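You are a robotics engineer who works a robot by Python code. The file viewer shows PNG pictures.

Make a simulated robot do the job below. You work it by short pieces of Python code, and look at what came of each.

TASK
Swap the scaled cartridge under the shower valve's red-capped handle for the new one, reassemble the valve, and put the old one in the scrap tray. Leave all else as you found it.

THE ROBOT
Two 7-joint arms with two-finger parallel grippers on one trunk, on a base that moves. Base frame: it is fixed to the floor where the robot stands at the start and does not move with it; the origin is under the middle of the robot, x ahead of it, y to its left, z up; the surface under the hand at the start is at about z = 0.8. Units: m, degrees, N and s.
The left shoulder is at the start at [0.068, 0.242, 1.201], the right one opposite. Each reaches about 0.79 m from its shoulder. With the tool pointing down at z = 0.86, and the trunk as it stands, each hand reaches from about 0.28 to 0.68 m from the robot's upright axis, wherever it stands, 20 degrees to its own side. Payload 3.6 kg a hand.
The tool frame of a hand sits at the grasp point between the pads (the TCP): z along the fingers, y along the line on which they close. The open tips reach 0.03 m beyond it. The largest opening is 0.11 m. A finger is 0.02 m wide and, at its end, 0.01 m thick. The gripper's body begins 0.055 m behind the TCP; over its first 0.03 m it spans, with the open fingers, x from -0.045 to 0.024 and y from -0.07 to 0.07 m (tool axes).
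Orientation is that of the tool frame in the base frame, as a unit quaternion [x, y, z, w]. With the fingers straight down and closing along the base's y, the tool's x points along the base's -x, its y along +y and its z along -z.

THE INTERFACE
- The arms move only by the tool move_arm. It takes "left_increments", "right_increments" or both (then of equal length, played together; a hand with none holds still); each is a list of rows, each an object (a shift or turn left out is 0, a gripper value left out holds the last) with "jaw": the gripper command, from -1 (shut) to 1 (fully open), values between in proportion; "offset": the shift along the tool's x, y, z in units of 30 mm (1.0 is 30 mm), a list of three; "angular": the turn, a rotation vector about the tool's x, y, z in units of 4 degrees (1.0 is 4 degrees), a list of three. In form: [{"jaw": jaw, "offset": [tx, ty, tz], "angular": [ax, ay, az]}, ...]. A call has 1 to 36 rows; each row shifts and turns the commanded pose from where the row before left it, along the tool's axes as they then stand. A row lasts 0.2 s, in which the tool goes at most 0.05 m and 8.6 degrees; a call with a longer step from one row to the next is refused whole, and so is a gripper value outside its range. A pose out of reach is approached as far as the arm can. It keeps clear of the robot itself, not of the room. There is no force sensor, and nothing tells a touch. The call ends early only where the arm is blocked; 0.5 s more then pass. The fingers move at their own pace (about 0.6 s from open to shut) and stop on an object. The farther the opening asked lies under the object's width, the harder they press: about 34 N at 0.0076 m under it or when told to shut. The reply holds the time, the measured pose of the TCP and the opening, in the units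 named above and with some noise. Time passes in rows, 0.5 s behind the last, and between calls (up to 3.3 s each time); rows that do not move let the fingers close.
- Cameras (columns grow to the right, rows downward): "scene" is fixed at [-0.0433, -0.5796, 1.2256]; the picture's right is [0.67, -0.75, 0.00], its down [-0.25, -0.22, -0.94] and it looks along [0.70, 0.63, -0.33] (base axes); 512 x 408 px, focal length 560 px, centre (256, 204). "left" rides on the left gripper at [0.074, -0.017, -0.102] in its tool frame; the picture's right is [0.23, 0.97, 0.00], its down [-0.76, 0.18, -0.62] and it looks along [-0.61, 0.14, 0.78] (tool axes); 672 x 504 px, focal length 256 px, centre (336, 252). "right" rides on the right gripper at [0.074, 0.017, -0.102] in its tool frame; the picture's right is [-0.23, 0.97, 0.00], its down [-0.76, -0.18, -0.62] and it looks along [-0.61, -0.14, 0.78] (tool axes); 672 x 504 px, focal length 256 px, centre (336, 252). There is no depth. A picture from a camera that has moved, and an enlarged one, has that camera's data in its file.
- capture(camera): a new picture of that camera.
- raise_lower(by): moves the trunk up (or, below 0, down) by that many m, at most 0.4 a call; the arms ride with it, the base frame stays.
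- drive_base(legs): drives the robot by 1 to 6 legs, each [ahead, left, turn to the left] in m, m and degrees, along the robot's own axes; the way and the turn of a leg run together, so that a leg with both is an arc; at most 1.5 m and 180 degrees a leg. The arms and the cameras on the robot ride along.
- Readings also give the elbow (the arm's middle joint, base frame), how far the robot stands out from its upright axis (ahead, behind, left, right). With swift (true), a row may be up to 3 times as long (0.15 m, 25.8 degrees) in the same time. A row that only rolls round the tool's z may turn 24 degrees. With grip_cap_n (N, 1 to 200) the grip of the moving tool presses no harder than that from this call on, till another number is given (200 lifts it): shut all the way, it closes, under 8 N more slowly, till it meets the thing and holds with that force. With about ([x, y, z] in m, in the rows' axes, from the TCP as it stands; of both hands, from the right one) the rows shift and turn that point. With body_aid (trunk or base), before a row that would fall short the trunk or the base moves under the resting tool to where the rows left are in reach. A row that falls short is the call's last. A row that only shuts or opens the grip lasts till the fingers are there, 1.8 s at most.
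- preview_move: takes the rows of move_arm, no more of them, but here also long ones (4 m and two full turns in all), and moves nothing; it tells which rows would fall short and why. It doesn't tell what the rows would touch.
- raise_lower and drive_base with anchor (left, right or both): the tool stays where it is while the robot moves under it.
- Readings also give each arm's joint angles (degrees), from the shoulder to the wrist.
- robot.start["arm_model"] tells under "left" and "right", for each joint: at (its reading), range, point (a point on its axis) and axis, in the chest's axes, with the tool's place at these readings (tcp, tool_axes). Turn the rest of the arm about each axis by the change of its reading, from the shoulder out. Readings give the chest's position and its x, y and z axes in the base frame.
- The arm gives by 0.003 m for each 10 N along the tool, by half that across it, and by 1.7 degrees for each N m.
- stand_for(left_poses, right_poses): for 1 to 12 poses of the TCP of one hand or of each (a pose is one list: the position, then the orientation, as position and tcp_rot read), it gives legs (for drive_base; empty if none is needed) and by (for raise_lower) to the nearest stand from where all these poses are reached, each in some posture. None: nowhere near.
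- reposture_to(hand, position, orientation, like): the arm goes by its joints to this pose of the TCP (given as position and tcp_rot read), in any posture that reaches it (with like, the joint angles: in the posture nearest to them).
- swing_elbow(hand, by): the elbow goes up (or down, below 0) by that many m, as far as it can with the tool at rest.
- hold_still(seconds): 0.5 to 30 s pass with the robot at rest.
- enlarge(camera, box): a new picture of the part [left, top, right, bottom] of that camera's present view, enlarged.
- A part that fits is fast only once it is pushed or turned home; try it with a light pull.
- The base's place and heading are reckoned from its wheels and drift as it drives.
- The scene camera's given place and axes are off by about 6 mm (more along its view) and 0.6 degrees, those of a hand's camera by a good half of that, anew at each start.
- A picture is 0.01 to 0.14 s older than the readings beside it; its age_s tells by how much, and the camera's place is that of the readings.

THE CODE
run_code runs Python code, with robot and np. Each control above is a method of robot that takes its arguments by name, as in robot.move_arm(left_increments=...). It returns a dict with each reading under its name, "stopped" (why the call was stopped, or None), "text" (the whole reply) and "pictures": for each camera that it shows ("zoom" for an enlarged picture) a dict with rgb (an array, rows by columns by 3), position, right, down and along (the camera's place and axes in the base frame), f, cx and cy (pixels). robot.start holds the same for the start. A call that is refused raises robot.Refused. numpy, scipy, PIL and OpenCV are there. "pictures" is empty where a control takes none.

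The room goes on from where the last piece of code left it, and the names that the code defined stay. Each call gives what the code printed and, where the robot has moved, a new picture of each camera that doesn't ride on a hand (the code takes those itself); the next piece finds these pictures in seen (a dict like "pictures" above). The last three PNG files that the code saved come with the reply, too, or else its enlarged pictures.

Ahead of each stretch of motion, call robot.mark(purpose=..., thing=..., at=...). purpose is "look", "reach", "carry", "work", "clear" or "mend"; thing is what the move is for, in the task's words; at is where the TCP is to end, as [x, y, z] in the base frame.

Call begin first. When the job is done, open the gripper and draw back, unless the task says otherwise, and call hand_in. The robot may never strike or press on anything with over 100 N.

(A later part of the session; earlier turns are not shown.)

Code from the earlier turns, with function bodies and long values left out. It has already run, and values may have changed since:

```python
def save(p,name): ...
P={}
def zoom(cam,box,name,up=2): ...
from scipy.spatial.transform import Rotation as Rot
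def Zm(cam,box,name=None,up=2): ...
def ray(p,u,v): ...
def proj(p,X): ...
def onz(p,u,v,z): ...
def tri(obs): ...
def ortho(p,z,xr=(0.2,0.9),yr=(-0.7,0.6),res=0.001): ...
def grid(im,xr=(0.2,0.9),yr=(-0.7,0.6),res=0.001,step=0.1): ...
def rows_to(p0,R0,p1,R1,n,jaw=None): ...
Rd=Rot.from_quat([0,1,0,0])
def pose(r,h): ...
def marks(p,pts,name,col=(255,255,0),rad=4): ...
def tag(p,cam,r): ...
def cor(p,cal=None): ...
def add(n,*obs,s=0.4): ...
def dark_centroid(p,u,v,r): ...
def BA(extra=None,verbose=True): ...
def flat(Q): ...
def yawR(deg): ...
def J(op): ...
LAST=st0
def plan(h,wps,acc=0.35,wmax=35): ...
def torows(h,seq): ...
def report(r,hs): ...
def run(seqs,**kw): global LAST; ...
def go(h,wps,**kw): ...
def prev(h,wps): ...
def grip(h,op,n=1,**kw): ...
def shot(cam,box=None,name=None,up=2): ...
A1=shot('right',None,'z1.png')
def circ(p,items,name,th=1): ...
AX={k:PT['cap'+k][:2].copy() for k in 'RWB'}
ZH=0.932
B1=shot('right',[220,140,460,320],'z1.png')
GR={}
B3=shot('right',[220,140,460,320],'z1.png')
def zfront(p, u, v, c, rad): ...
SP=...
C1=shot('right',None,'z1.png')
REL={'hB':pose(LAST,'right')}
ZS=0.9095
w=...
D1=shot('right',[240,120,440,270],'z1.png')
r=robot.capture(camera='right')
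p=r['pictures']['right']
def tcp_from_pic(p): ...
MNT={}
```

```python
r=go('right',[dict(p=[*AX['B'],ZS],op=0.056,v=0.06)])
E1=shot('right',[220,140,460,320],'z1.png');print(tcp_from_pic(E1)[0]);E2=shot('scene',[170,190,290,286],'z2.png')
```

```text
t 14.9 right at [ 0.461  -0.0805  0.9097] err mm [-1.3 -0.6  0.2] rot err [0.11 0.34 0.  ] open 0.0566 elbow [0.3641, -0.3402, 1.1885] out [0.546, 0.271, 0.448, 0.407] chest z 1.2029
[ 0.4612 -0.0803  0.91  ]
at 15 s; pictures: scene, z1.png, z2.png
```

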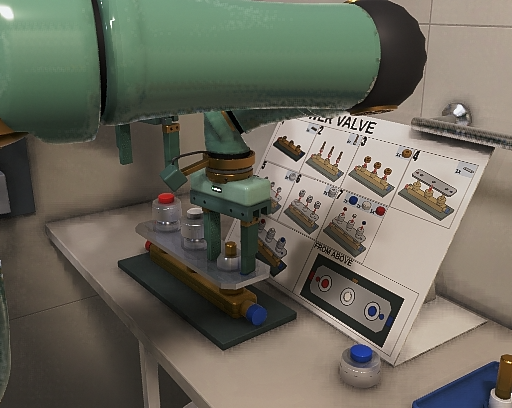

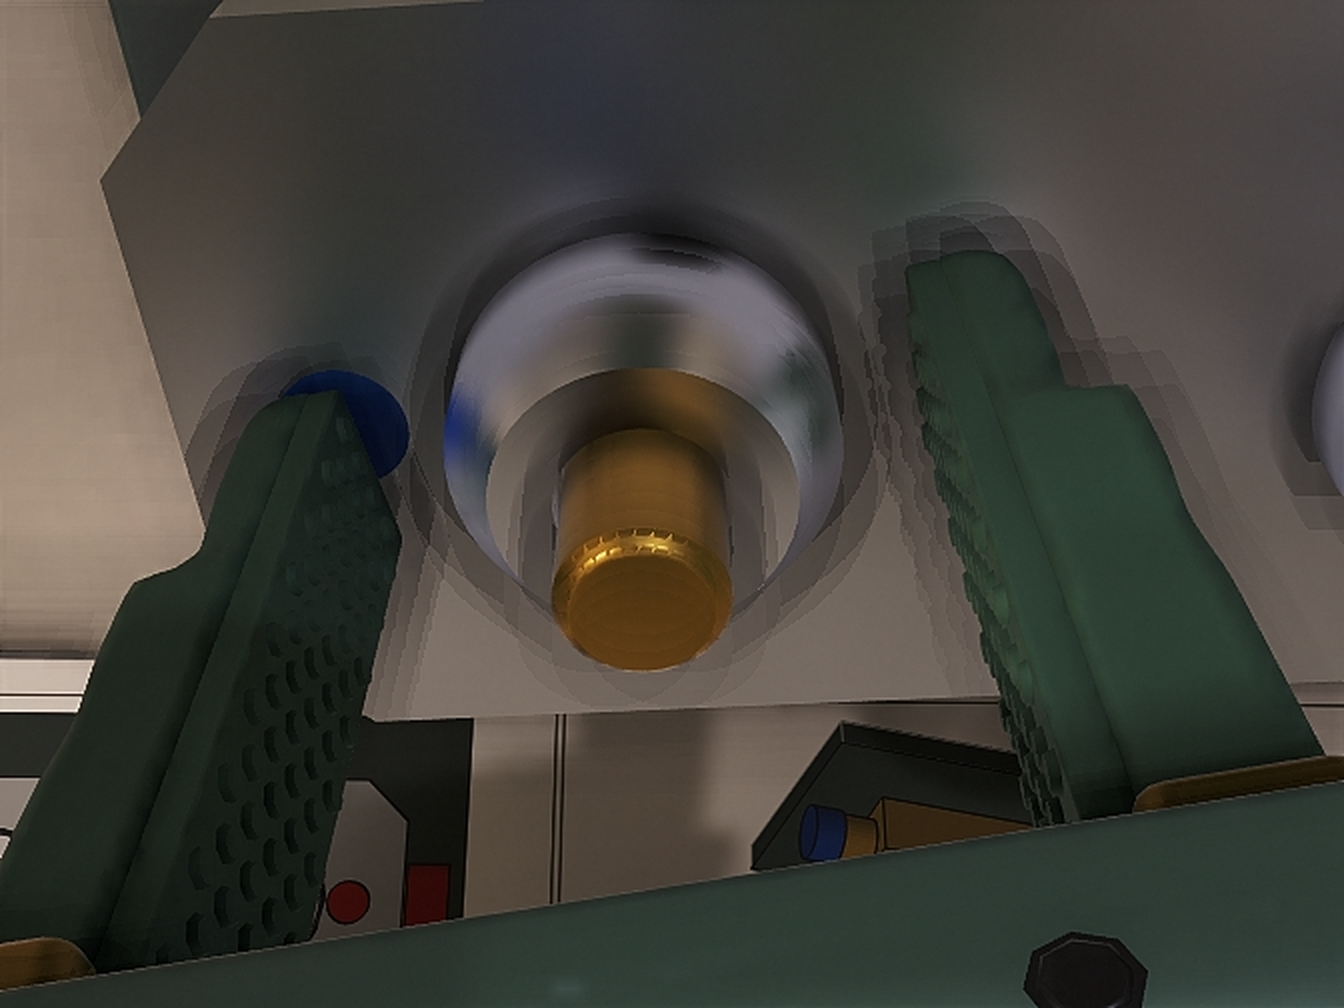

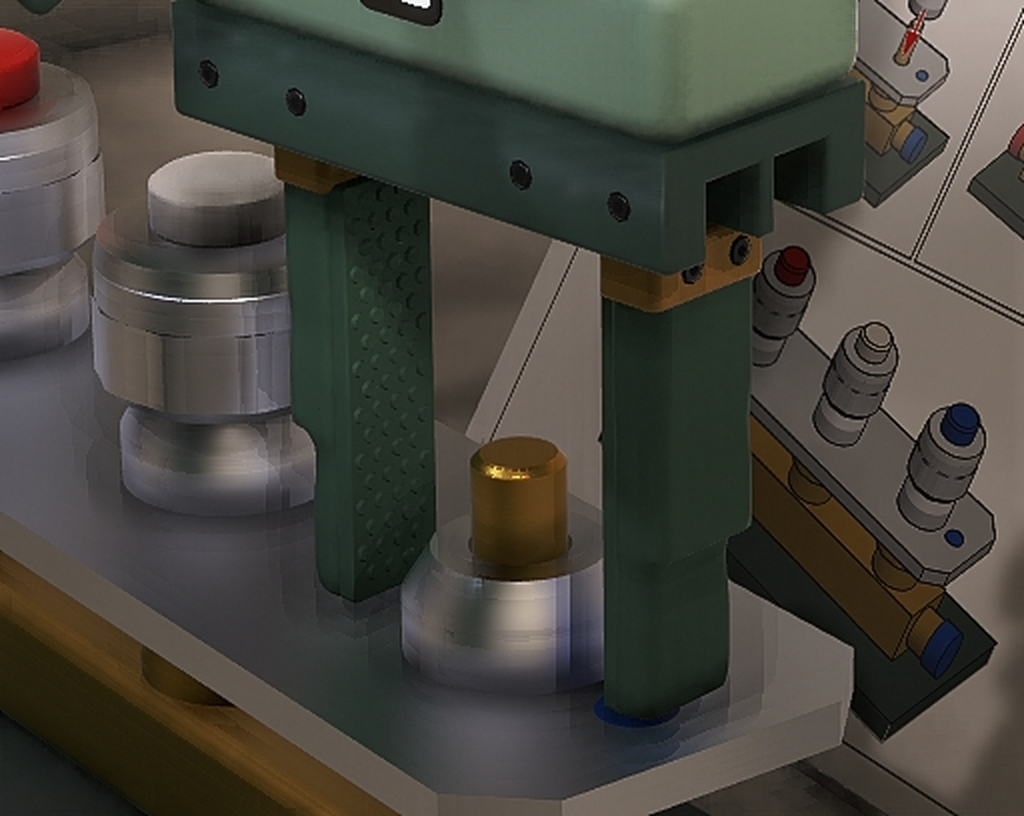

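```python
IH={}
BOX=[220,140,460,320]
r=grip('right',0.0)
GR['sB']=pose(LAST,'right');IH['sB']=shot('right',BOX,'z1.png')
robot.mark(purpose='work',thing='sleeve on the blue stem',at=[*map(float,AX['B']),0.955])
r=go('right',[dict(p=[*AX['B'],ZS+0.01],v=0.03),dict(p=[*AX['B'],0.955],v=0.06)])
IH['sB2']=shot('right',BOX,'z2.png');E3=shot('scene',[170,190,290,286],'z3.png')
```

```text
t 15.8 right at [ 0.461  -0.0803  0.91  ] err mm [-1.3 -0.4  0.5] rot err [-0.23  0.11 -0.11] open 0.0388 elbow [0.3688, -0.3415, 1.1875] out [0.545, 0.271, 0.448, 0.406] chest z 1.2029
t 17.3 right at [ 0.4615 -0.0796  0.9539] err mm [-0.8  0.3 -1.1] rot err [-0.23  0.11 -0.11] open 0.0388 elbow [0.3661, -0.3416, 1.2146] out [0.546, 0.271, 0.448, 0.408] chest z 1.2029
at 17 s; pictures: scene, z1.png, z2.png, z3.png
```

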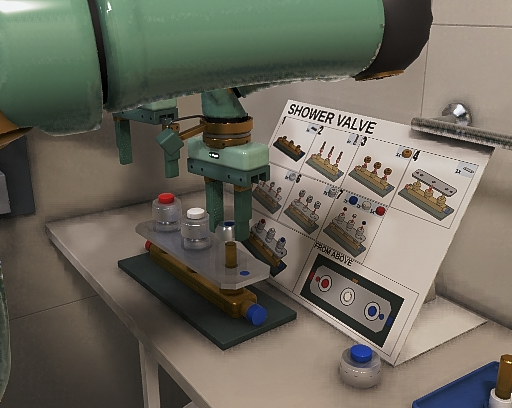

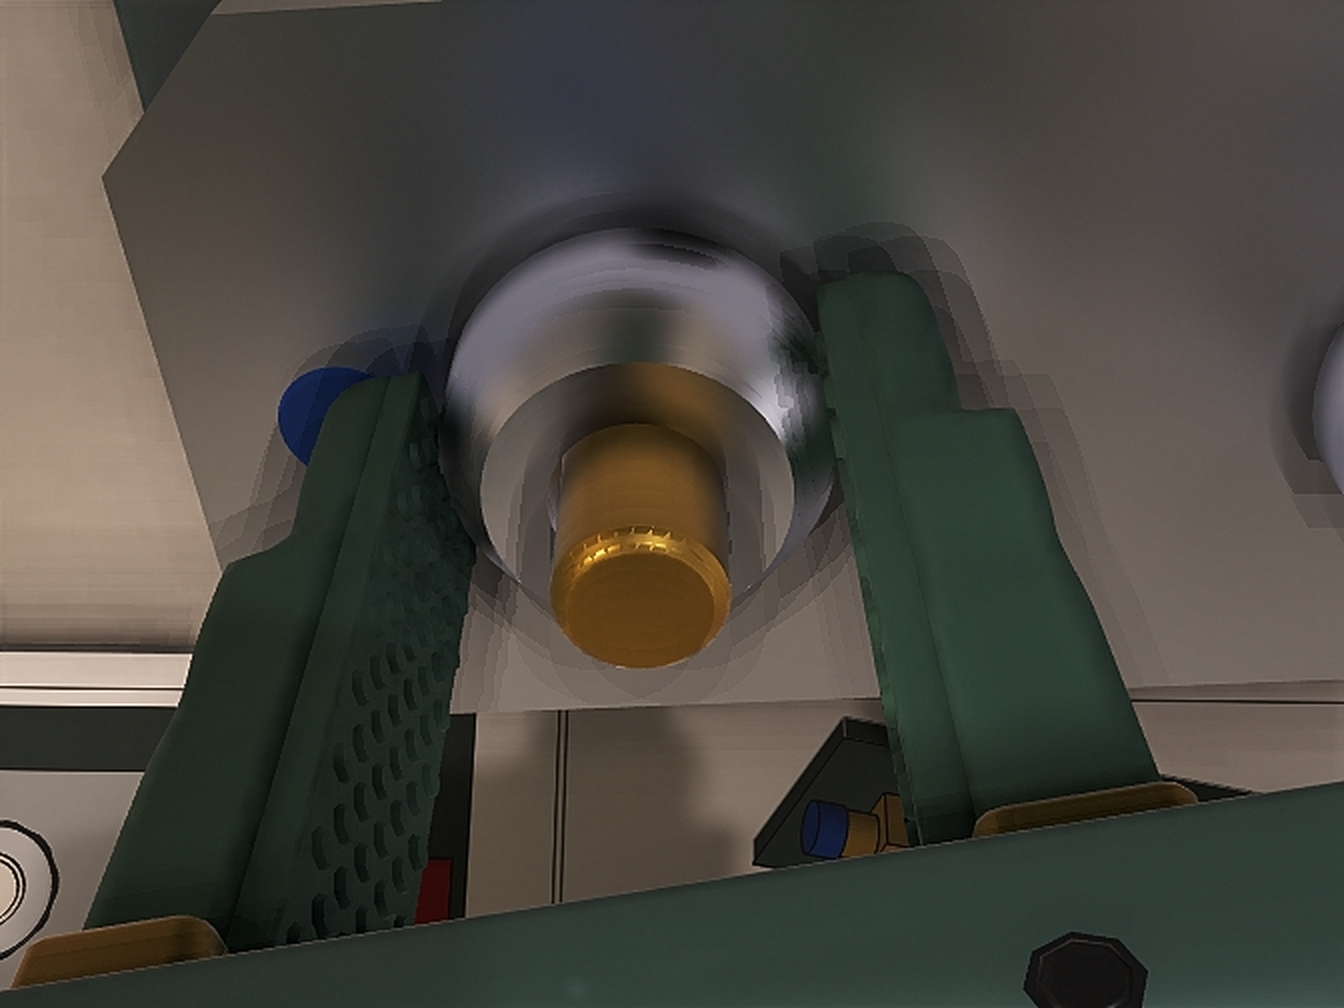

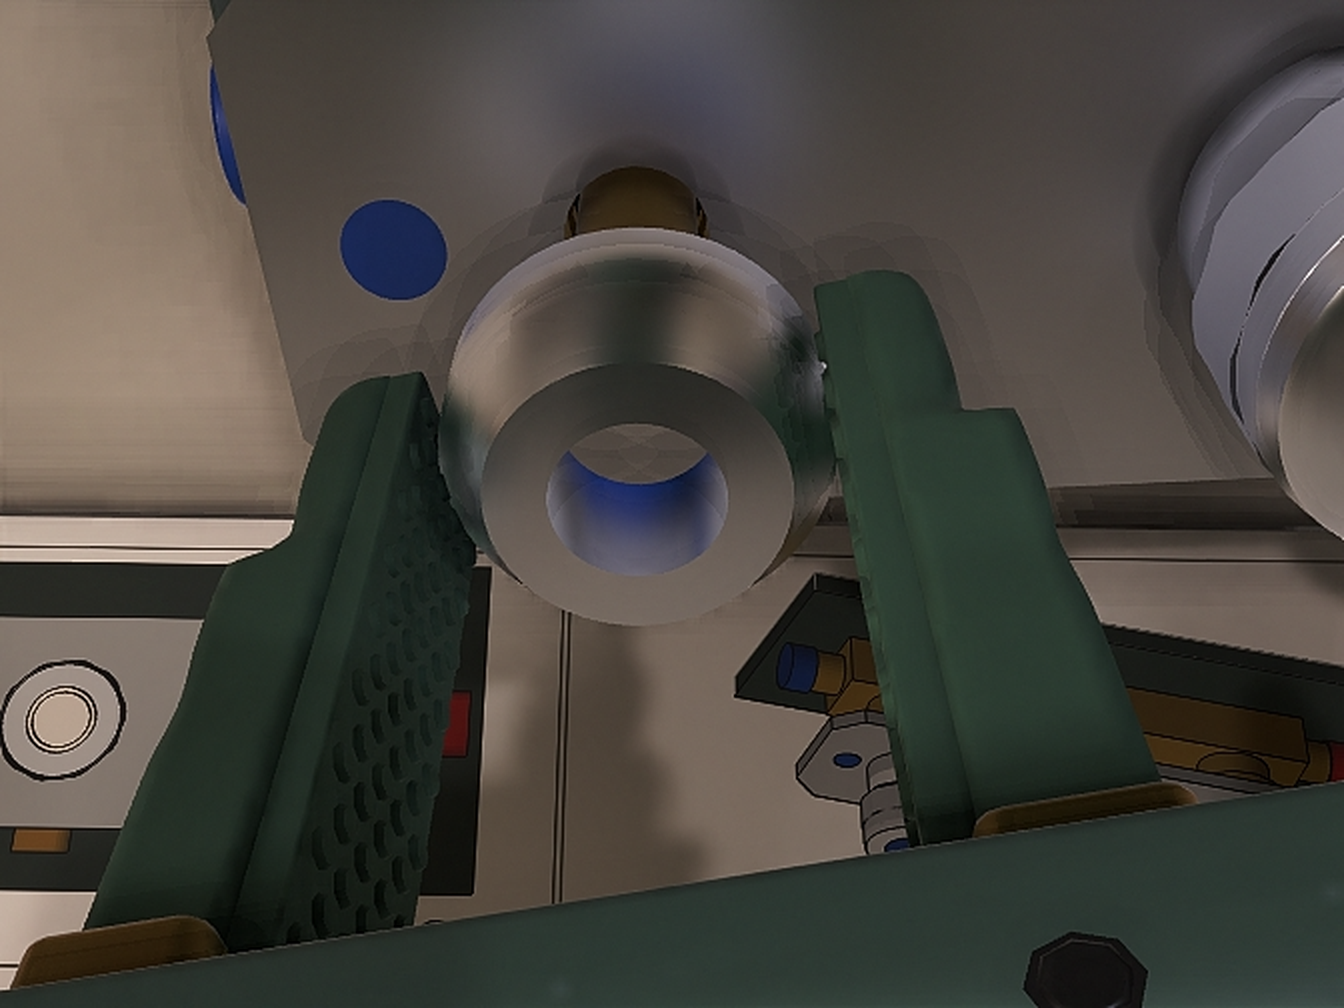

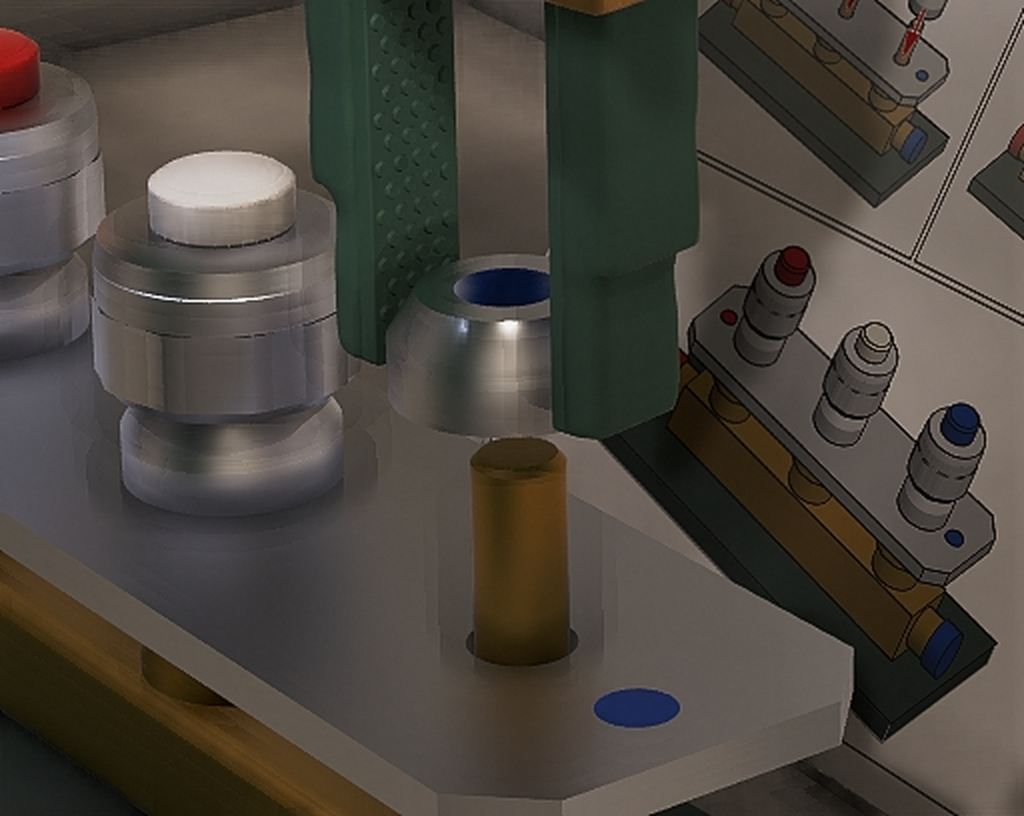

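```python
robot.mark(purpose='carry',thing='sleeve from the blue stem',at=[*map(float,SP['sB']),0.8318])
w=[dict(p=[*AX['B'],0.965],v=0.1,b=0.01),dict(p=[*SP['sB'],0.955],b=0.05),dict(p=[*SP['sB'],0.846],v=0.15),dict(p=[*SP['sB'],0.8318],v=0.03)]
r=go('right',w)
REL['sB']=pose(LAST,'right');G1=shot('right',BOX,'z1.png')
robot.mark(purpose='clear',thing='sleeve from the blue stem',at=[*map(float,SP['sB']),0.8318])
r=grip('right',0.058)
G2=shot('right',BOX,'z2.png')
# arm model
AM=robot.start['arm_model']
def fk(h,q,r=None):
    r=r or LAST;m=AM[h];C=np.array(r['chest axes']).T;c=np.array(r['chest position'])
    pts=np.array(m['point']+[m['tcp']],float);ax=np.array(m['axis'],float);T=np.array(m['tool_axes'],float)
    for i in range(7):
        R=Rot.from_rotvec(ax[i]/np.linalg.norm(ax[i])*np.radians(q[i]-m['at'][i]))
        pts[i+1:]=pts[i]+R.apply(pts[i+1:]-pts[i]);ax[i+1:]=R.apply(ax[i+1:]) if i<6 else ax[i+1:];T=R.apply(T)
    return c+pts@C.T,Rot.from_matrix(C@T.T)
for h in('left','right'):
    a,b=fk(h,LAST[h+'_joint angles']);print(a,b.as_quat(),LAST[h+'_position'],LAST[h+'_elbow'])
```

```text
t 20.0 right at [ 0.4684 -0.2147  0.8323] err mm [-1.6  0.3  0.5] rot err [ 0.    0.11 -0.11] open 0.0388 elbow [0.3141, -0.4245, 1.1552] out [0.545, 0.271, 0.448, 0.499] chest z 1.2057
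t 20.6 right at [ 0.4687 -0.2148  0.8328] err mm [-1.3  0.2  1. ] rot err [ 0.    0.11 -0.11] open 0.0577 elbow [0.3155, -0.4238, 1.1494] out [0.545, 0.271, 0.448, 0.499] chest z 1.2058
[[0.067  0.1736 1.2034]
 [0.067  0.2416 1.2034]
 [0.1445 0.2893 1.1814]
 [0.3413 0.3768 1.1356]
 [0.4065 0.3068 1.1501]
 [0.489  0.1346 1.1934]
 [0.4889 0.1345 1.1384]
 [0.4888 0.1346 1.0034]] [-0.0002  1.     -0.0001 -0.0002] [0.4901, 0.1357, 1.0015] [0.3416, 0.377, 1.1378]
[[ 0.067  -0.1738  1.2034]
 [ 0.067  -0.2418  1.2034]
 [ 0.137  -0.3029  1.1923]
 [ 0.3164 -0.4247  1.1531]
 [ 0.381  -0.3685  1.1082]
 [ 0.468  -0.2145  1.0239]
 [ 0.4679 -0.2146  0.9688]
 [ 0.4678 -0.2148  0.8338]] [ 0.0006  1.     -0.0009 -0.0004] [0.4687, -0.2148, 0.8328] [0.3155, -0.4238, 1.1494]
at 21 s; pictures: scene, z1.png, z2.png
```

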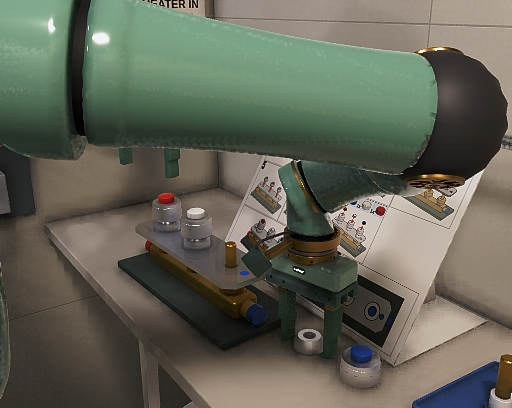

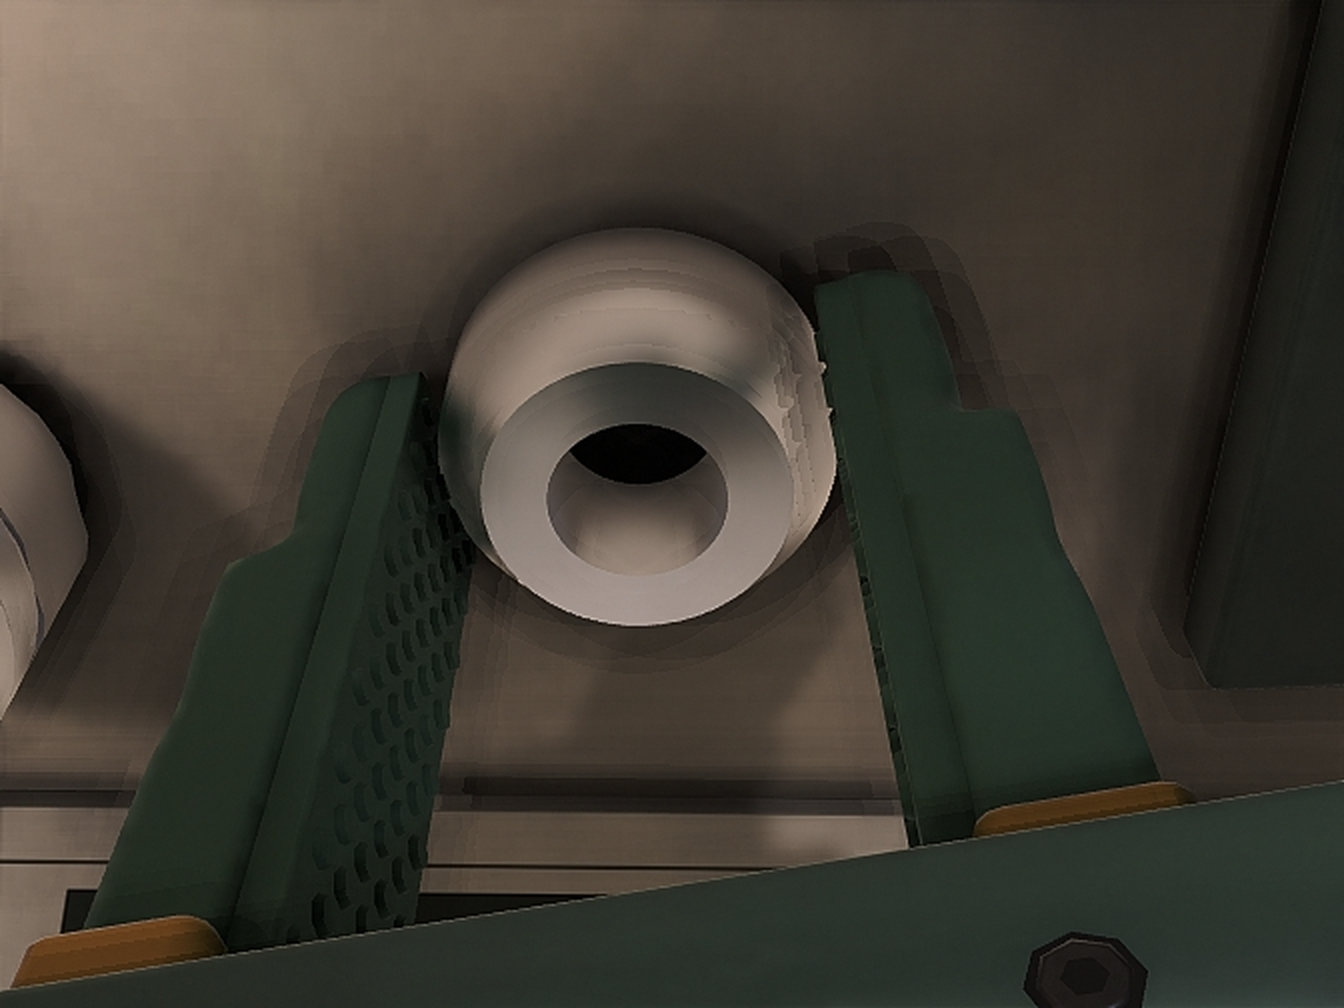

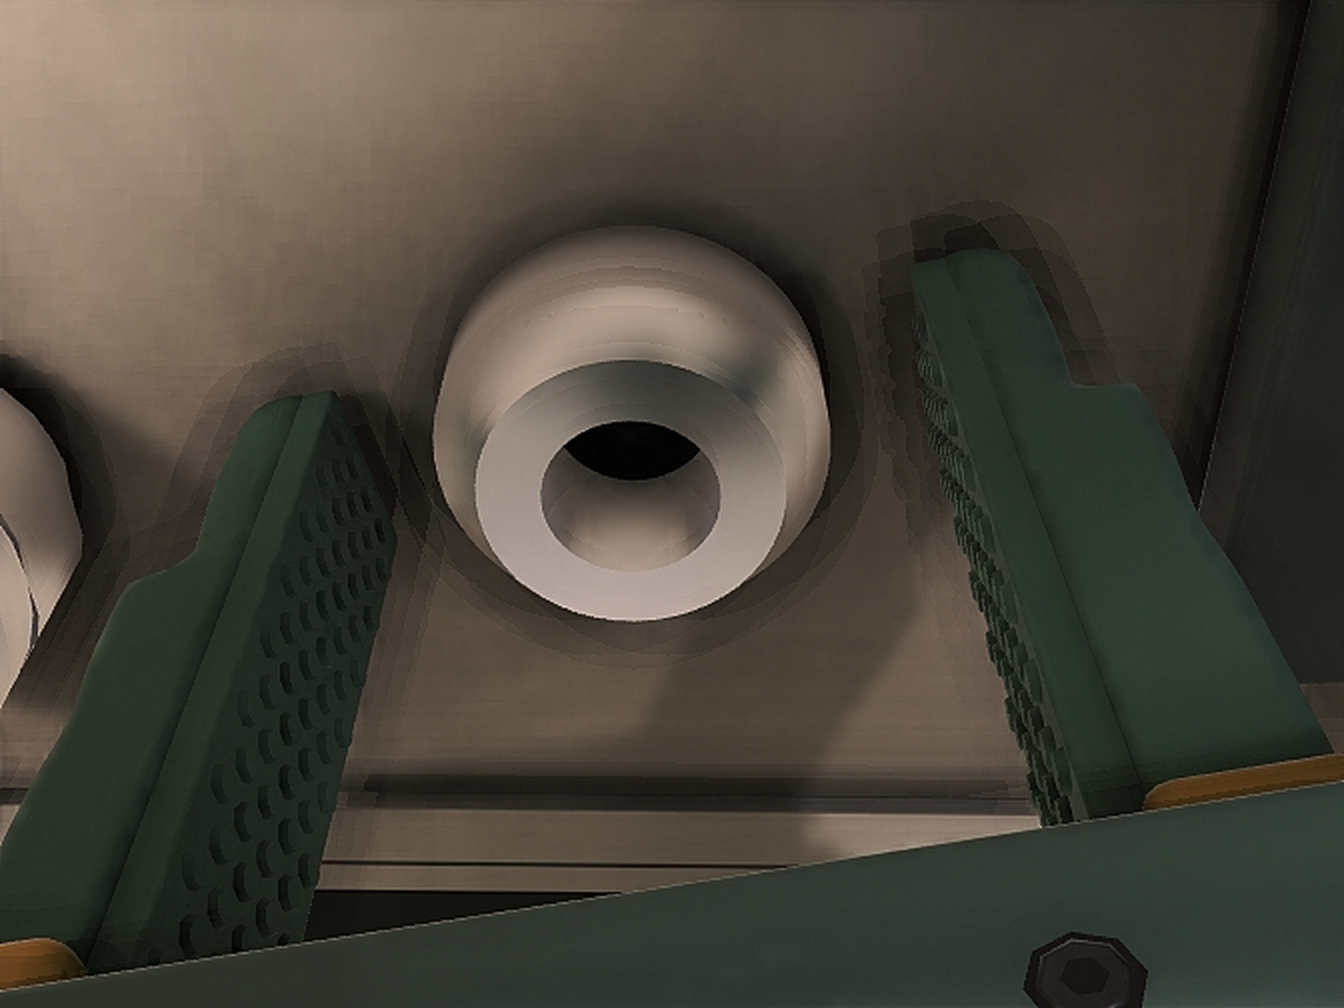

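```python
def elbow_max(p,h='left'):
    S=np.array([0.067,0.2416,1.2034]);W=np.array(p)+[0,0,0.19];d=np.linalg.norm(W-S);n=(W-S)/d
    a=(0.313**2-0.2895**2+d*d)/(2*d);rr=np.sqrt(max(0.313**2-a*a,0));c=S+a*n
    wn=np.array([0.213,0.977,0]);return 0.555-(c@wn+rr*np.linalg.norm(wn-(wn@n)*n))-0.075
SP['hR']=np.array([0.60,0.265]);SP['sR']=np.array([0.60,0.19])
for p in [[0.49,0.135,1.0],[*AX['R'],0.93],[*AX['R'],0.99],[0.545,0.18,0.98],[0.6,0.265,0.95],[0.6,0.265,0.834],[0.6,0.19,0.95]]: print(p,round(elbow_max(p),3))
a=shot('scene',[130,0,230,40],'z3.png',up=1)
robot.mark(purpose='reach',thing='red-capped handle',at=[*map(float,AX['R']),ZH])
w=[dict(p=[*AX['R'],0.992],R=Rd,op=0.068,v=0.1,b=0.02),dict(p=[*AX['R'],ZH],op=0.063,v=0.07)]
r=go('left',w)
H1=shot('left',[212,140,452,320],'z1.png');H2=shot('scene',[110,160,230,256],'z2.png')
```

```text
[0.49, 0.135, 1.0] 0.03
[np.float64(0.4933783760436093), np.float64(0.09711645953778622), 0.93] 0.062
[np.float64(0.4933783760436093), np.float64(0.09711645953778622), 0.99] 0.058
[0.545, 0.18, 0.98] 0.028
[0.6, 0.265, 0.95] 0.026
[0.6, 0.265, 0.834] 0.054
[0.6, 0.19, 0.95] 0.063
t 23.3 left at [0.4934 0.0958 0.9324] err mm [ 0.  -1.3  0.4] rot err [0.11 0.34 0.11] open 0.0639 elbow [0.3391, 0.3392, 1.088] out [0.549, 0.271, 0.411, 0.5] chest z 1.203
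at 23 s; pictures: scene, z3.png, z1.png, z2.png
```

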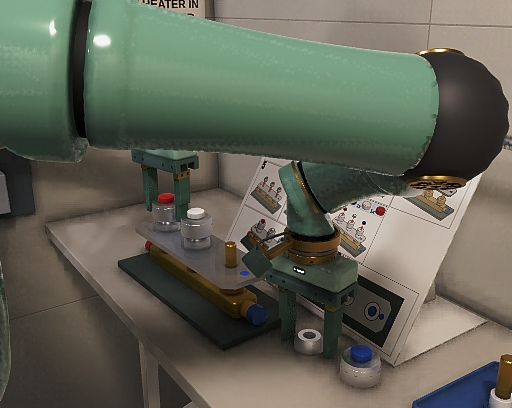

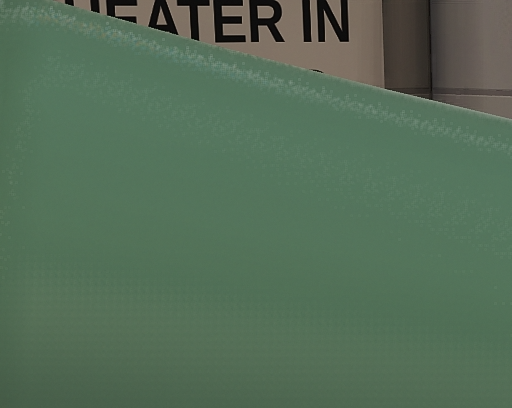

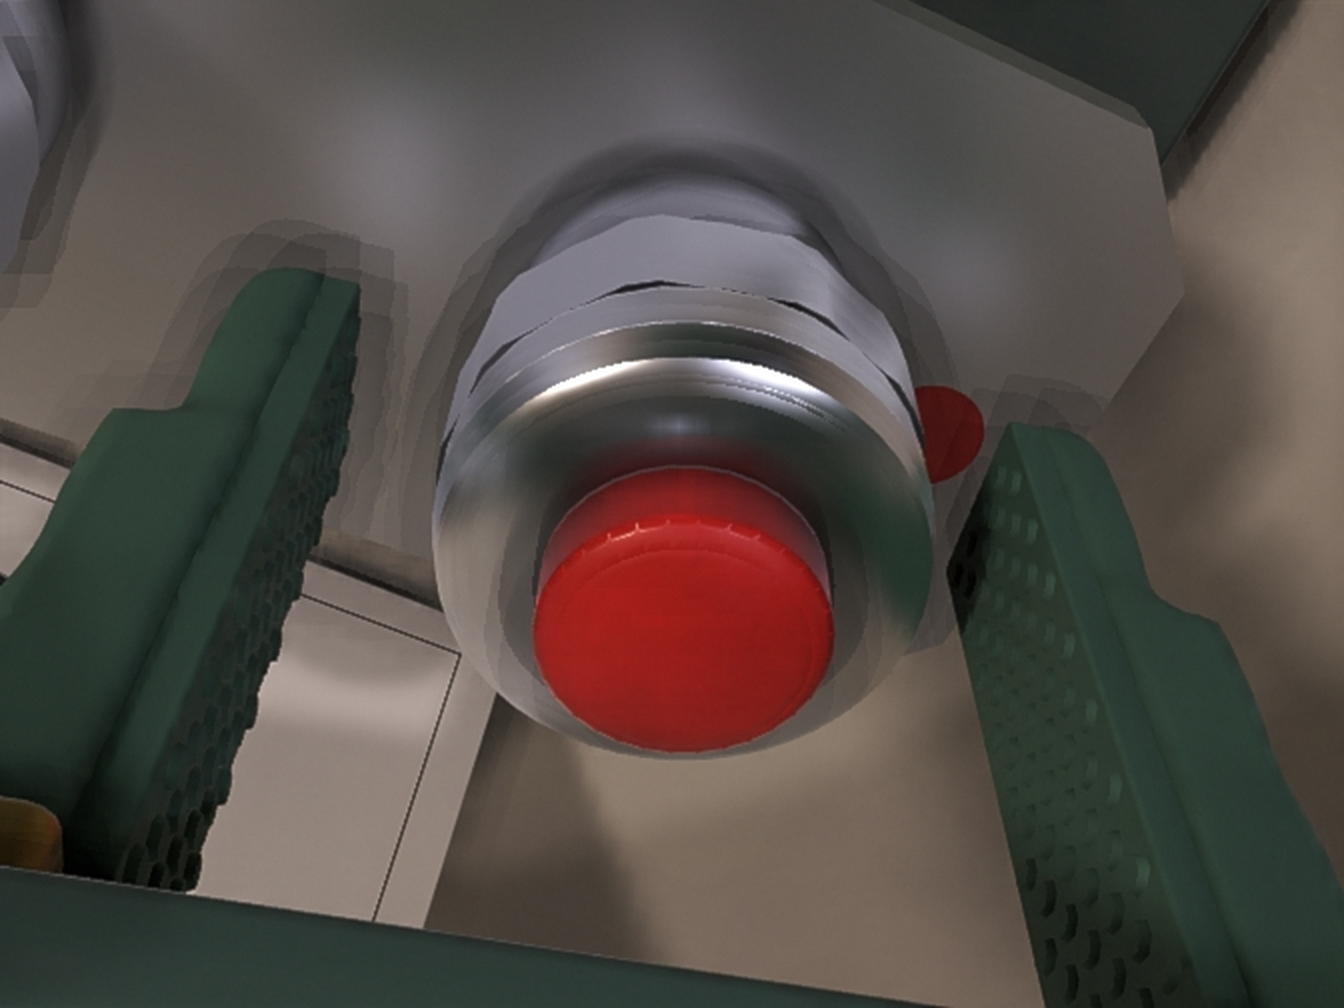

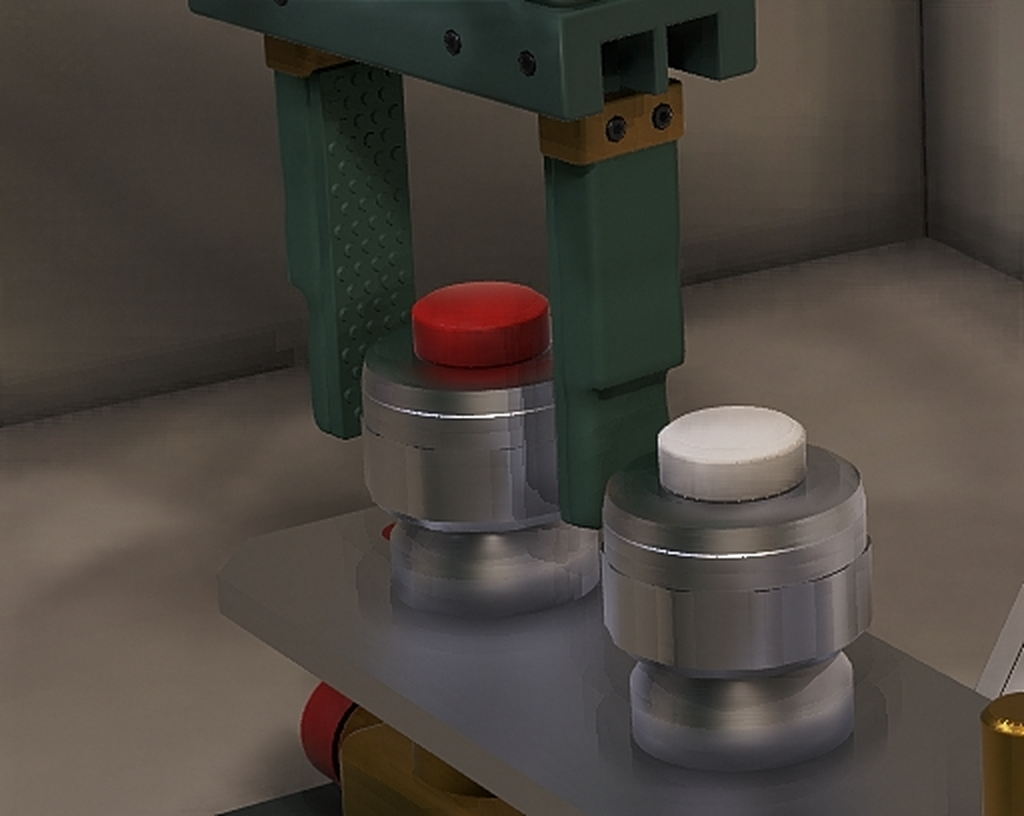

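```python
BOXL=[212,140,452,320]
r=grip('left',0.0)
GR['hR']=pose(LAST,'left');IH['hR']=shot('left',BOXL)
robot.mark(purpose='work',thing='red-capped handle',at=[*map(float,AX['R']),ZH+0.008])
r=go('left',[dict(p=[*AX['R'],ZH+0.008],v=0.025)])
H3=shot('left',BOXL,'z1.png');H4=shot('scene',[110,160,230,256],'z2.png')
```

```text
t 24.2 left at [0.4932 0.0965 0.9333] err mm [-0.2 -0.6  1.3] rot err [0. 0. 0.] open 0.0471 elbow [0.3437, 0.3453, 1.0862] out [0.547, 0.271, 0.412, 0.499] chest z 1.2031
t 24.9 left at [0.4928 0.0968 0.9396] err mm [-0.6 -0.3 -0.4] rot err [ 0.    0.   -0.11] open 0.0471 elbow [0.3448, 0.3418, 1.094] out [0.548, 0.271, 0.413, 0.499] chest z 1.2031
at 25 s; pictures: scene, z1.png, z2.png
```

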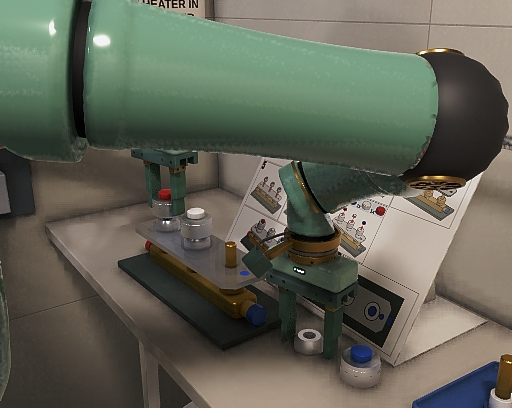

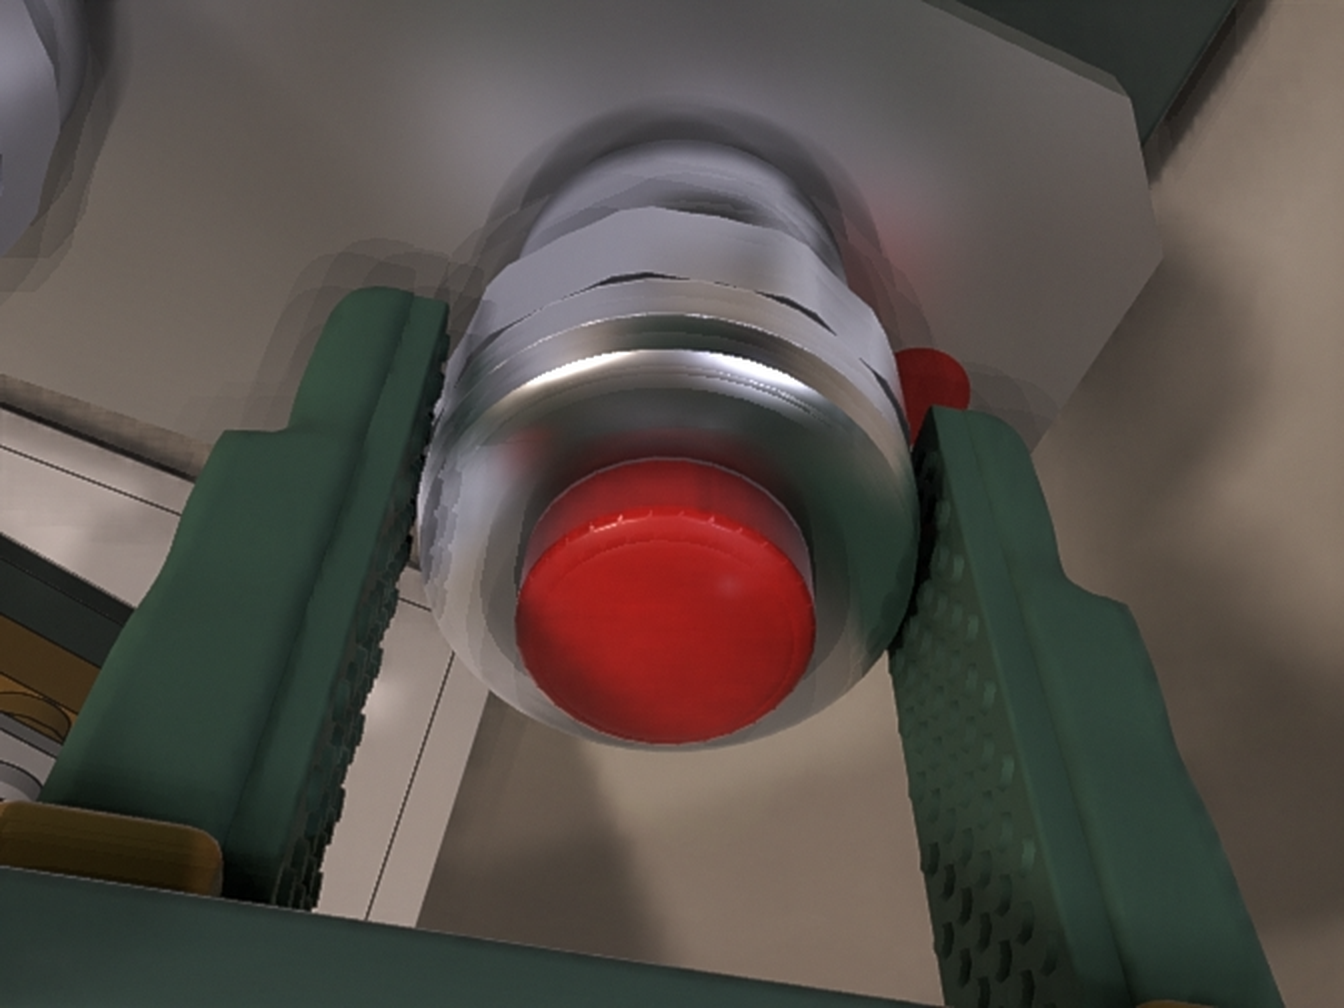

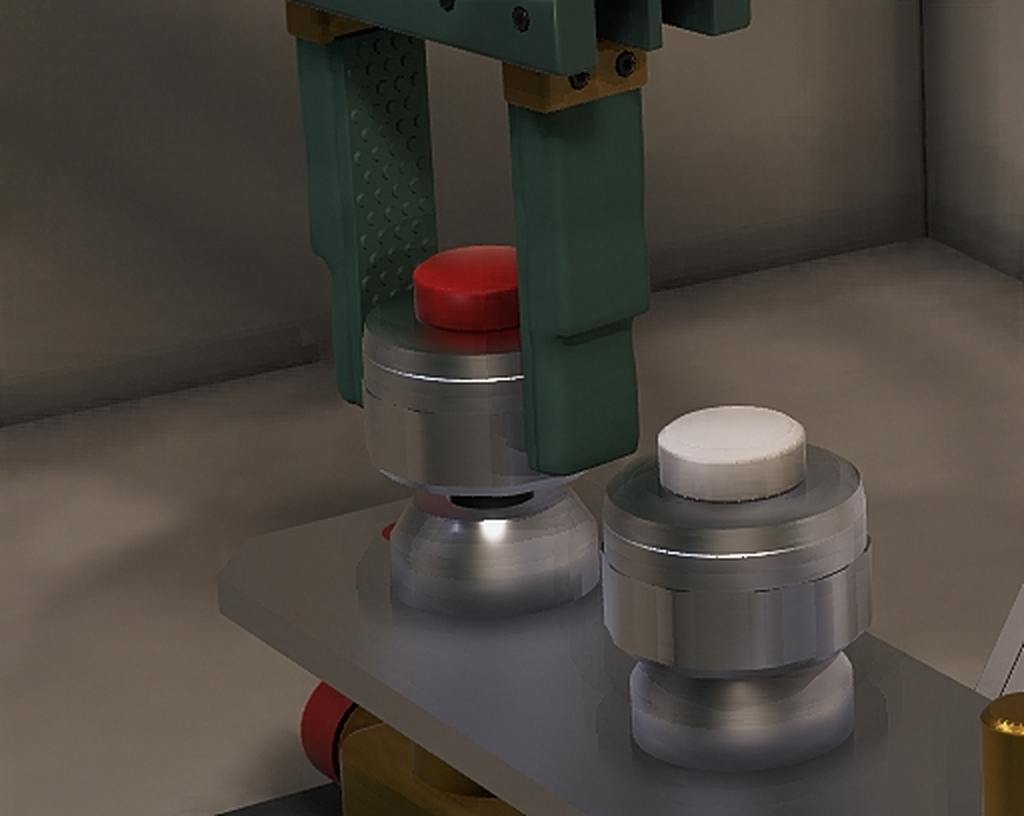

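```python
robot.mark(purpose='carry',thing='red-capped handle',at=[*map(float,SP['hR']),0.835])
w=[dict(p=[*AX['R'],0.957],v=0.06),dict(p=[*AX['R'],0.975],v=0.1,b=0.018),dict(p=[0.575,0.175,0.962],v=0.17,b=0.04),dict(p=[*SP['hR'],0.91],v=0.17,b=0.04),dict(p=[*SP['hR'],0.85],v=0.12),dict(p=[*SP['hR'],0.835],v=0.03)]
prev('left',w)
print(min(elbow_max(s[0]) for s in plan('left',w)))
r=go('left',w)
REL['hR']=pose(LAST,'left');I1=shot('left',None,'z1.png');I2=shot('scene',[110,140,230,236],'z2.png')
```

```text
every row is in reach
0.03443318371976829
t 28.1 left at [0.5995 0.2655 0.8361] err mm [-0.5  0.5  1.1] rot err [-0.11  0.11  0.  ] open 0.0471 elbow [0.3228, 0.3504, 1.0577] out [0.659, 0.271, 0.425, 0.5] chest z 1.2032
at 28 s; pictures: scene, z1.png, z2.png
```

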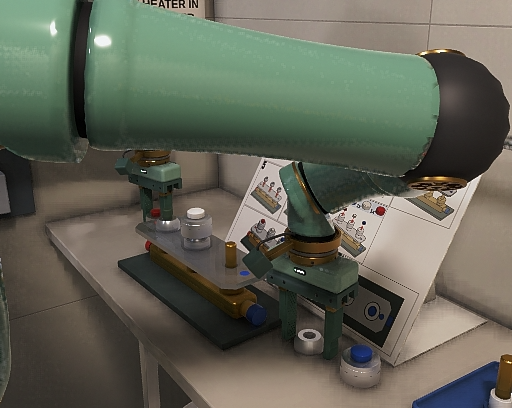

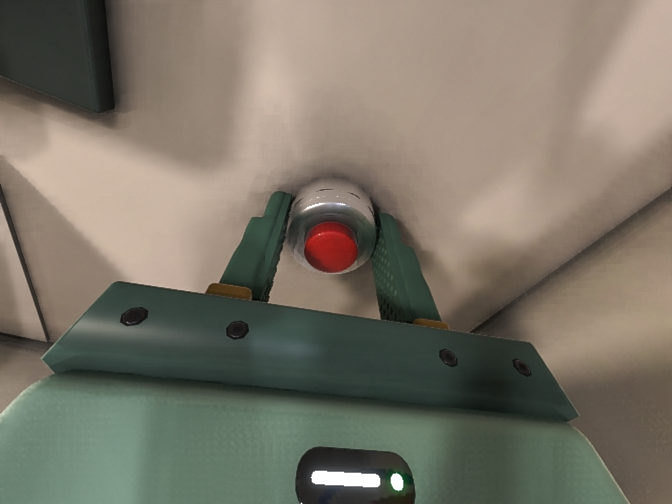

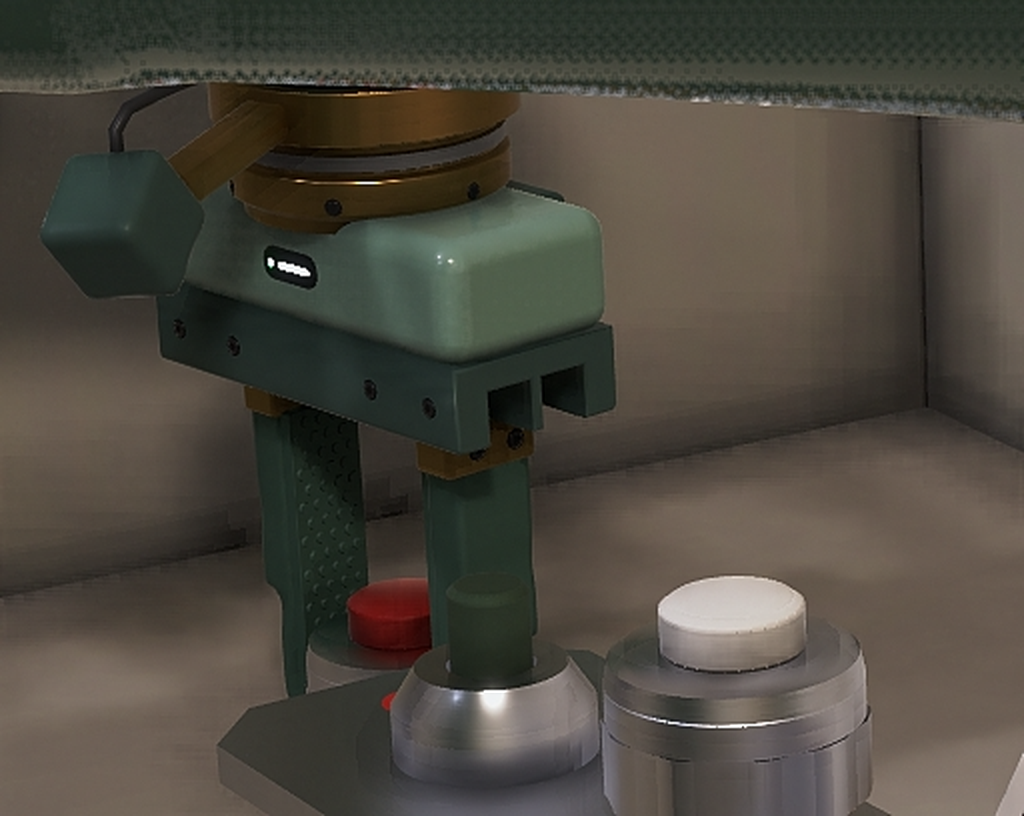

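```python
robot.mark(purpose='clear',thing='red-capped handle',at=[*map(float,SP['hR']),0.88])
r=grip('left',0.064)
I3=shot('left',BOXL,'z3.png')
robot.mark(purpose='reach',thing='sleeve on the red stem',at=[*map(float,AX['R']),ZS])
w=[dict(p=[*SP['hR'],0.872],v=0.12),dict(p=[*SP['hR'],0.91],v=0.17,b=0.035),dict(p=[0.575,0.175,0.962],v=0.17,b=0.04),dict(p=[*AX['R'],0.975],op=0.058,v=0.17,b=0.022),dict(p=[*AX['R'],ZS],op=0.056,v=0.06)]
print(min(elbow_max(s[0]) for s in plan('left',w)))
r=go('left',w)
J1=shot('left',BOXL,'z1.png');J2=shot('scene',[110,160,230,256],'z2.png')
```

```text
t 28.7 left at [0.5983 0.2639 0.8349] err mm [-1.7 -1.1 -0.1] rot err [-0.11  0.11  0.  ] open 0.0641 elbow [0.3268, 0.3502, 1.0568] out [0.659, 0.271, 0.425, 0.5] chest z 1.2032
0.034138650463013634
t 32.5 left at [0.4934 0.0958 0.9098] err mm [ 0.  -1.3  0.3] rot err [ 0.11  0.   -0.34] open 0.0561 elbow [0.3346, 0.3387, 1.0697] out [0.548, 0.271, 0.409, 0.5] chest z 1.203
at 33 s; pictures: scene, z3.png, z1.png, z2.png
```

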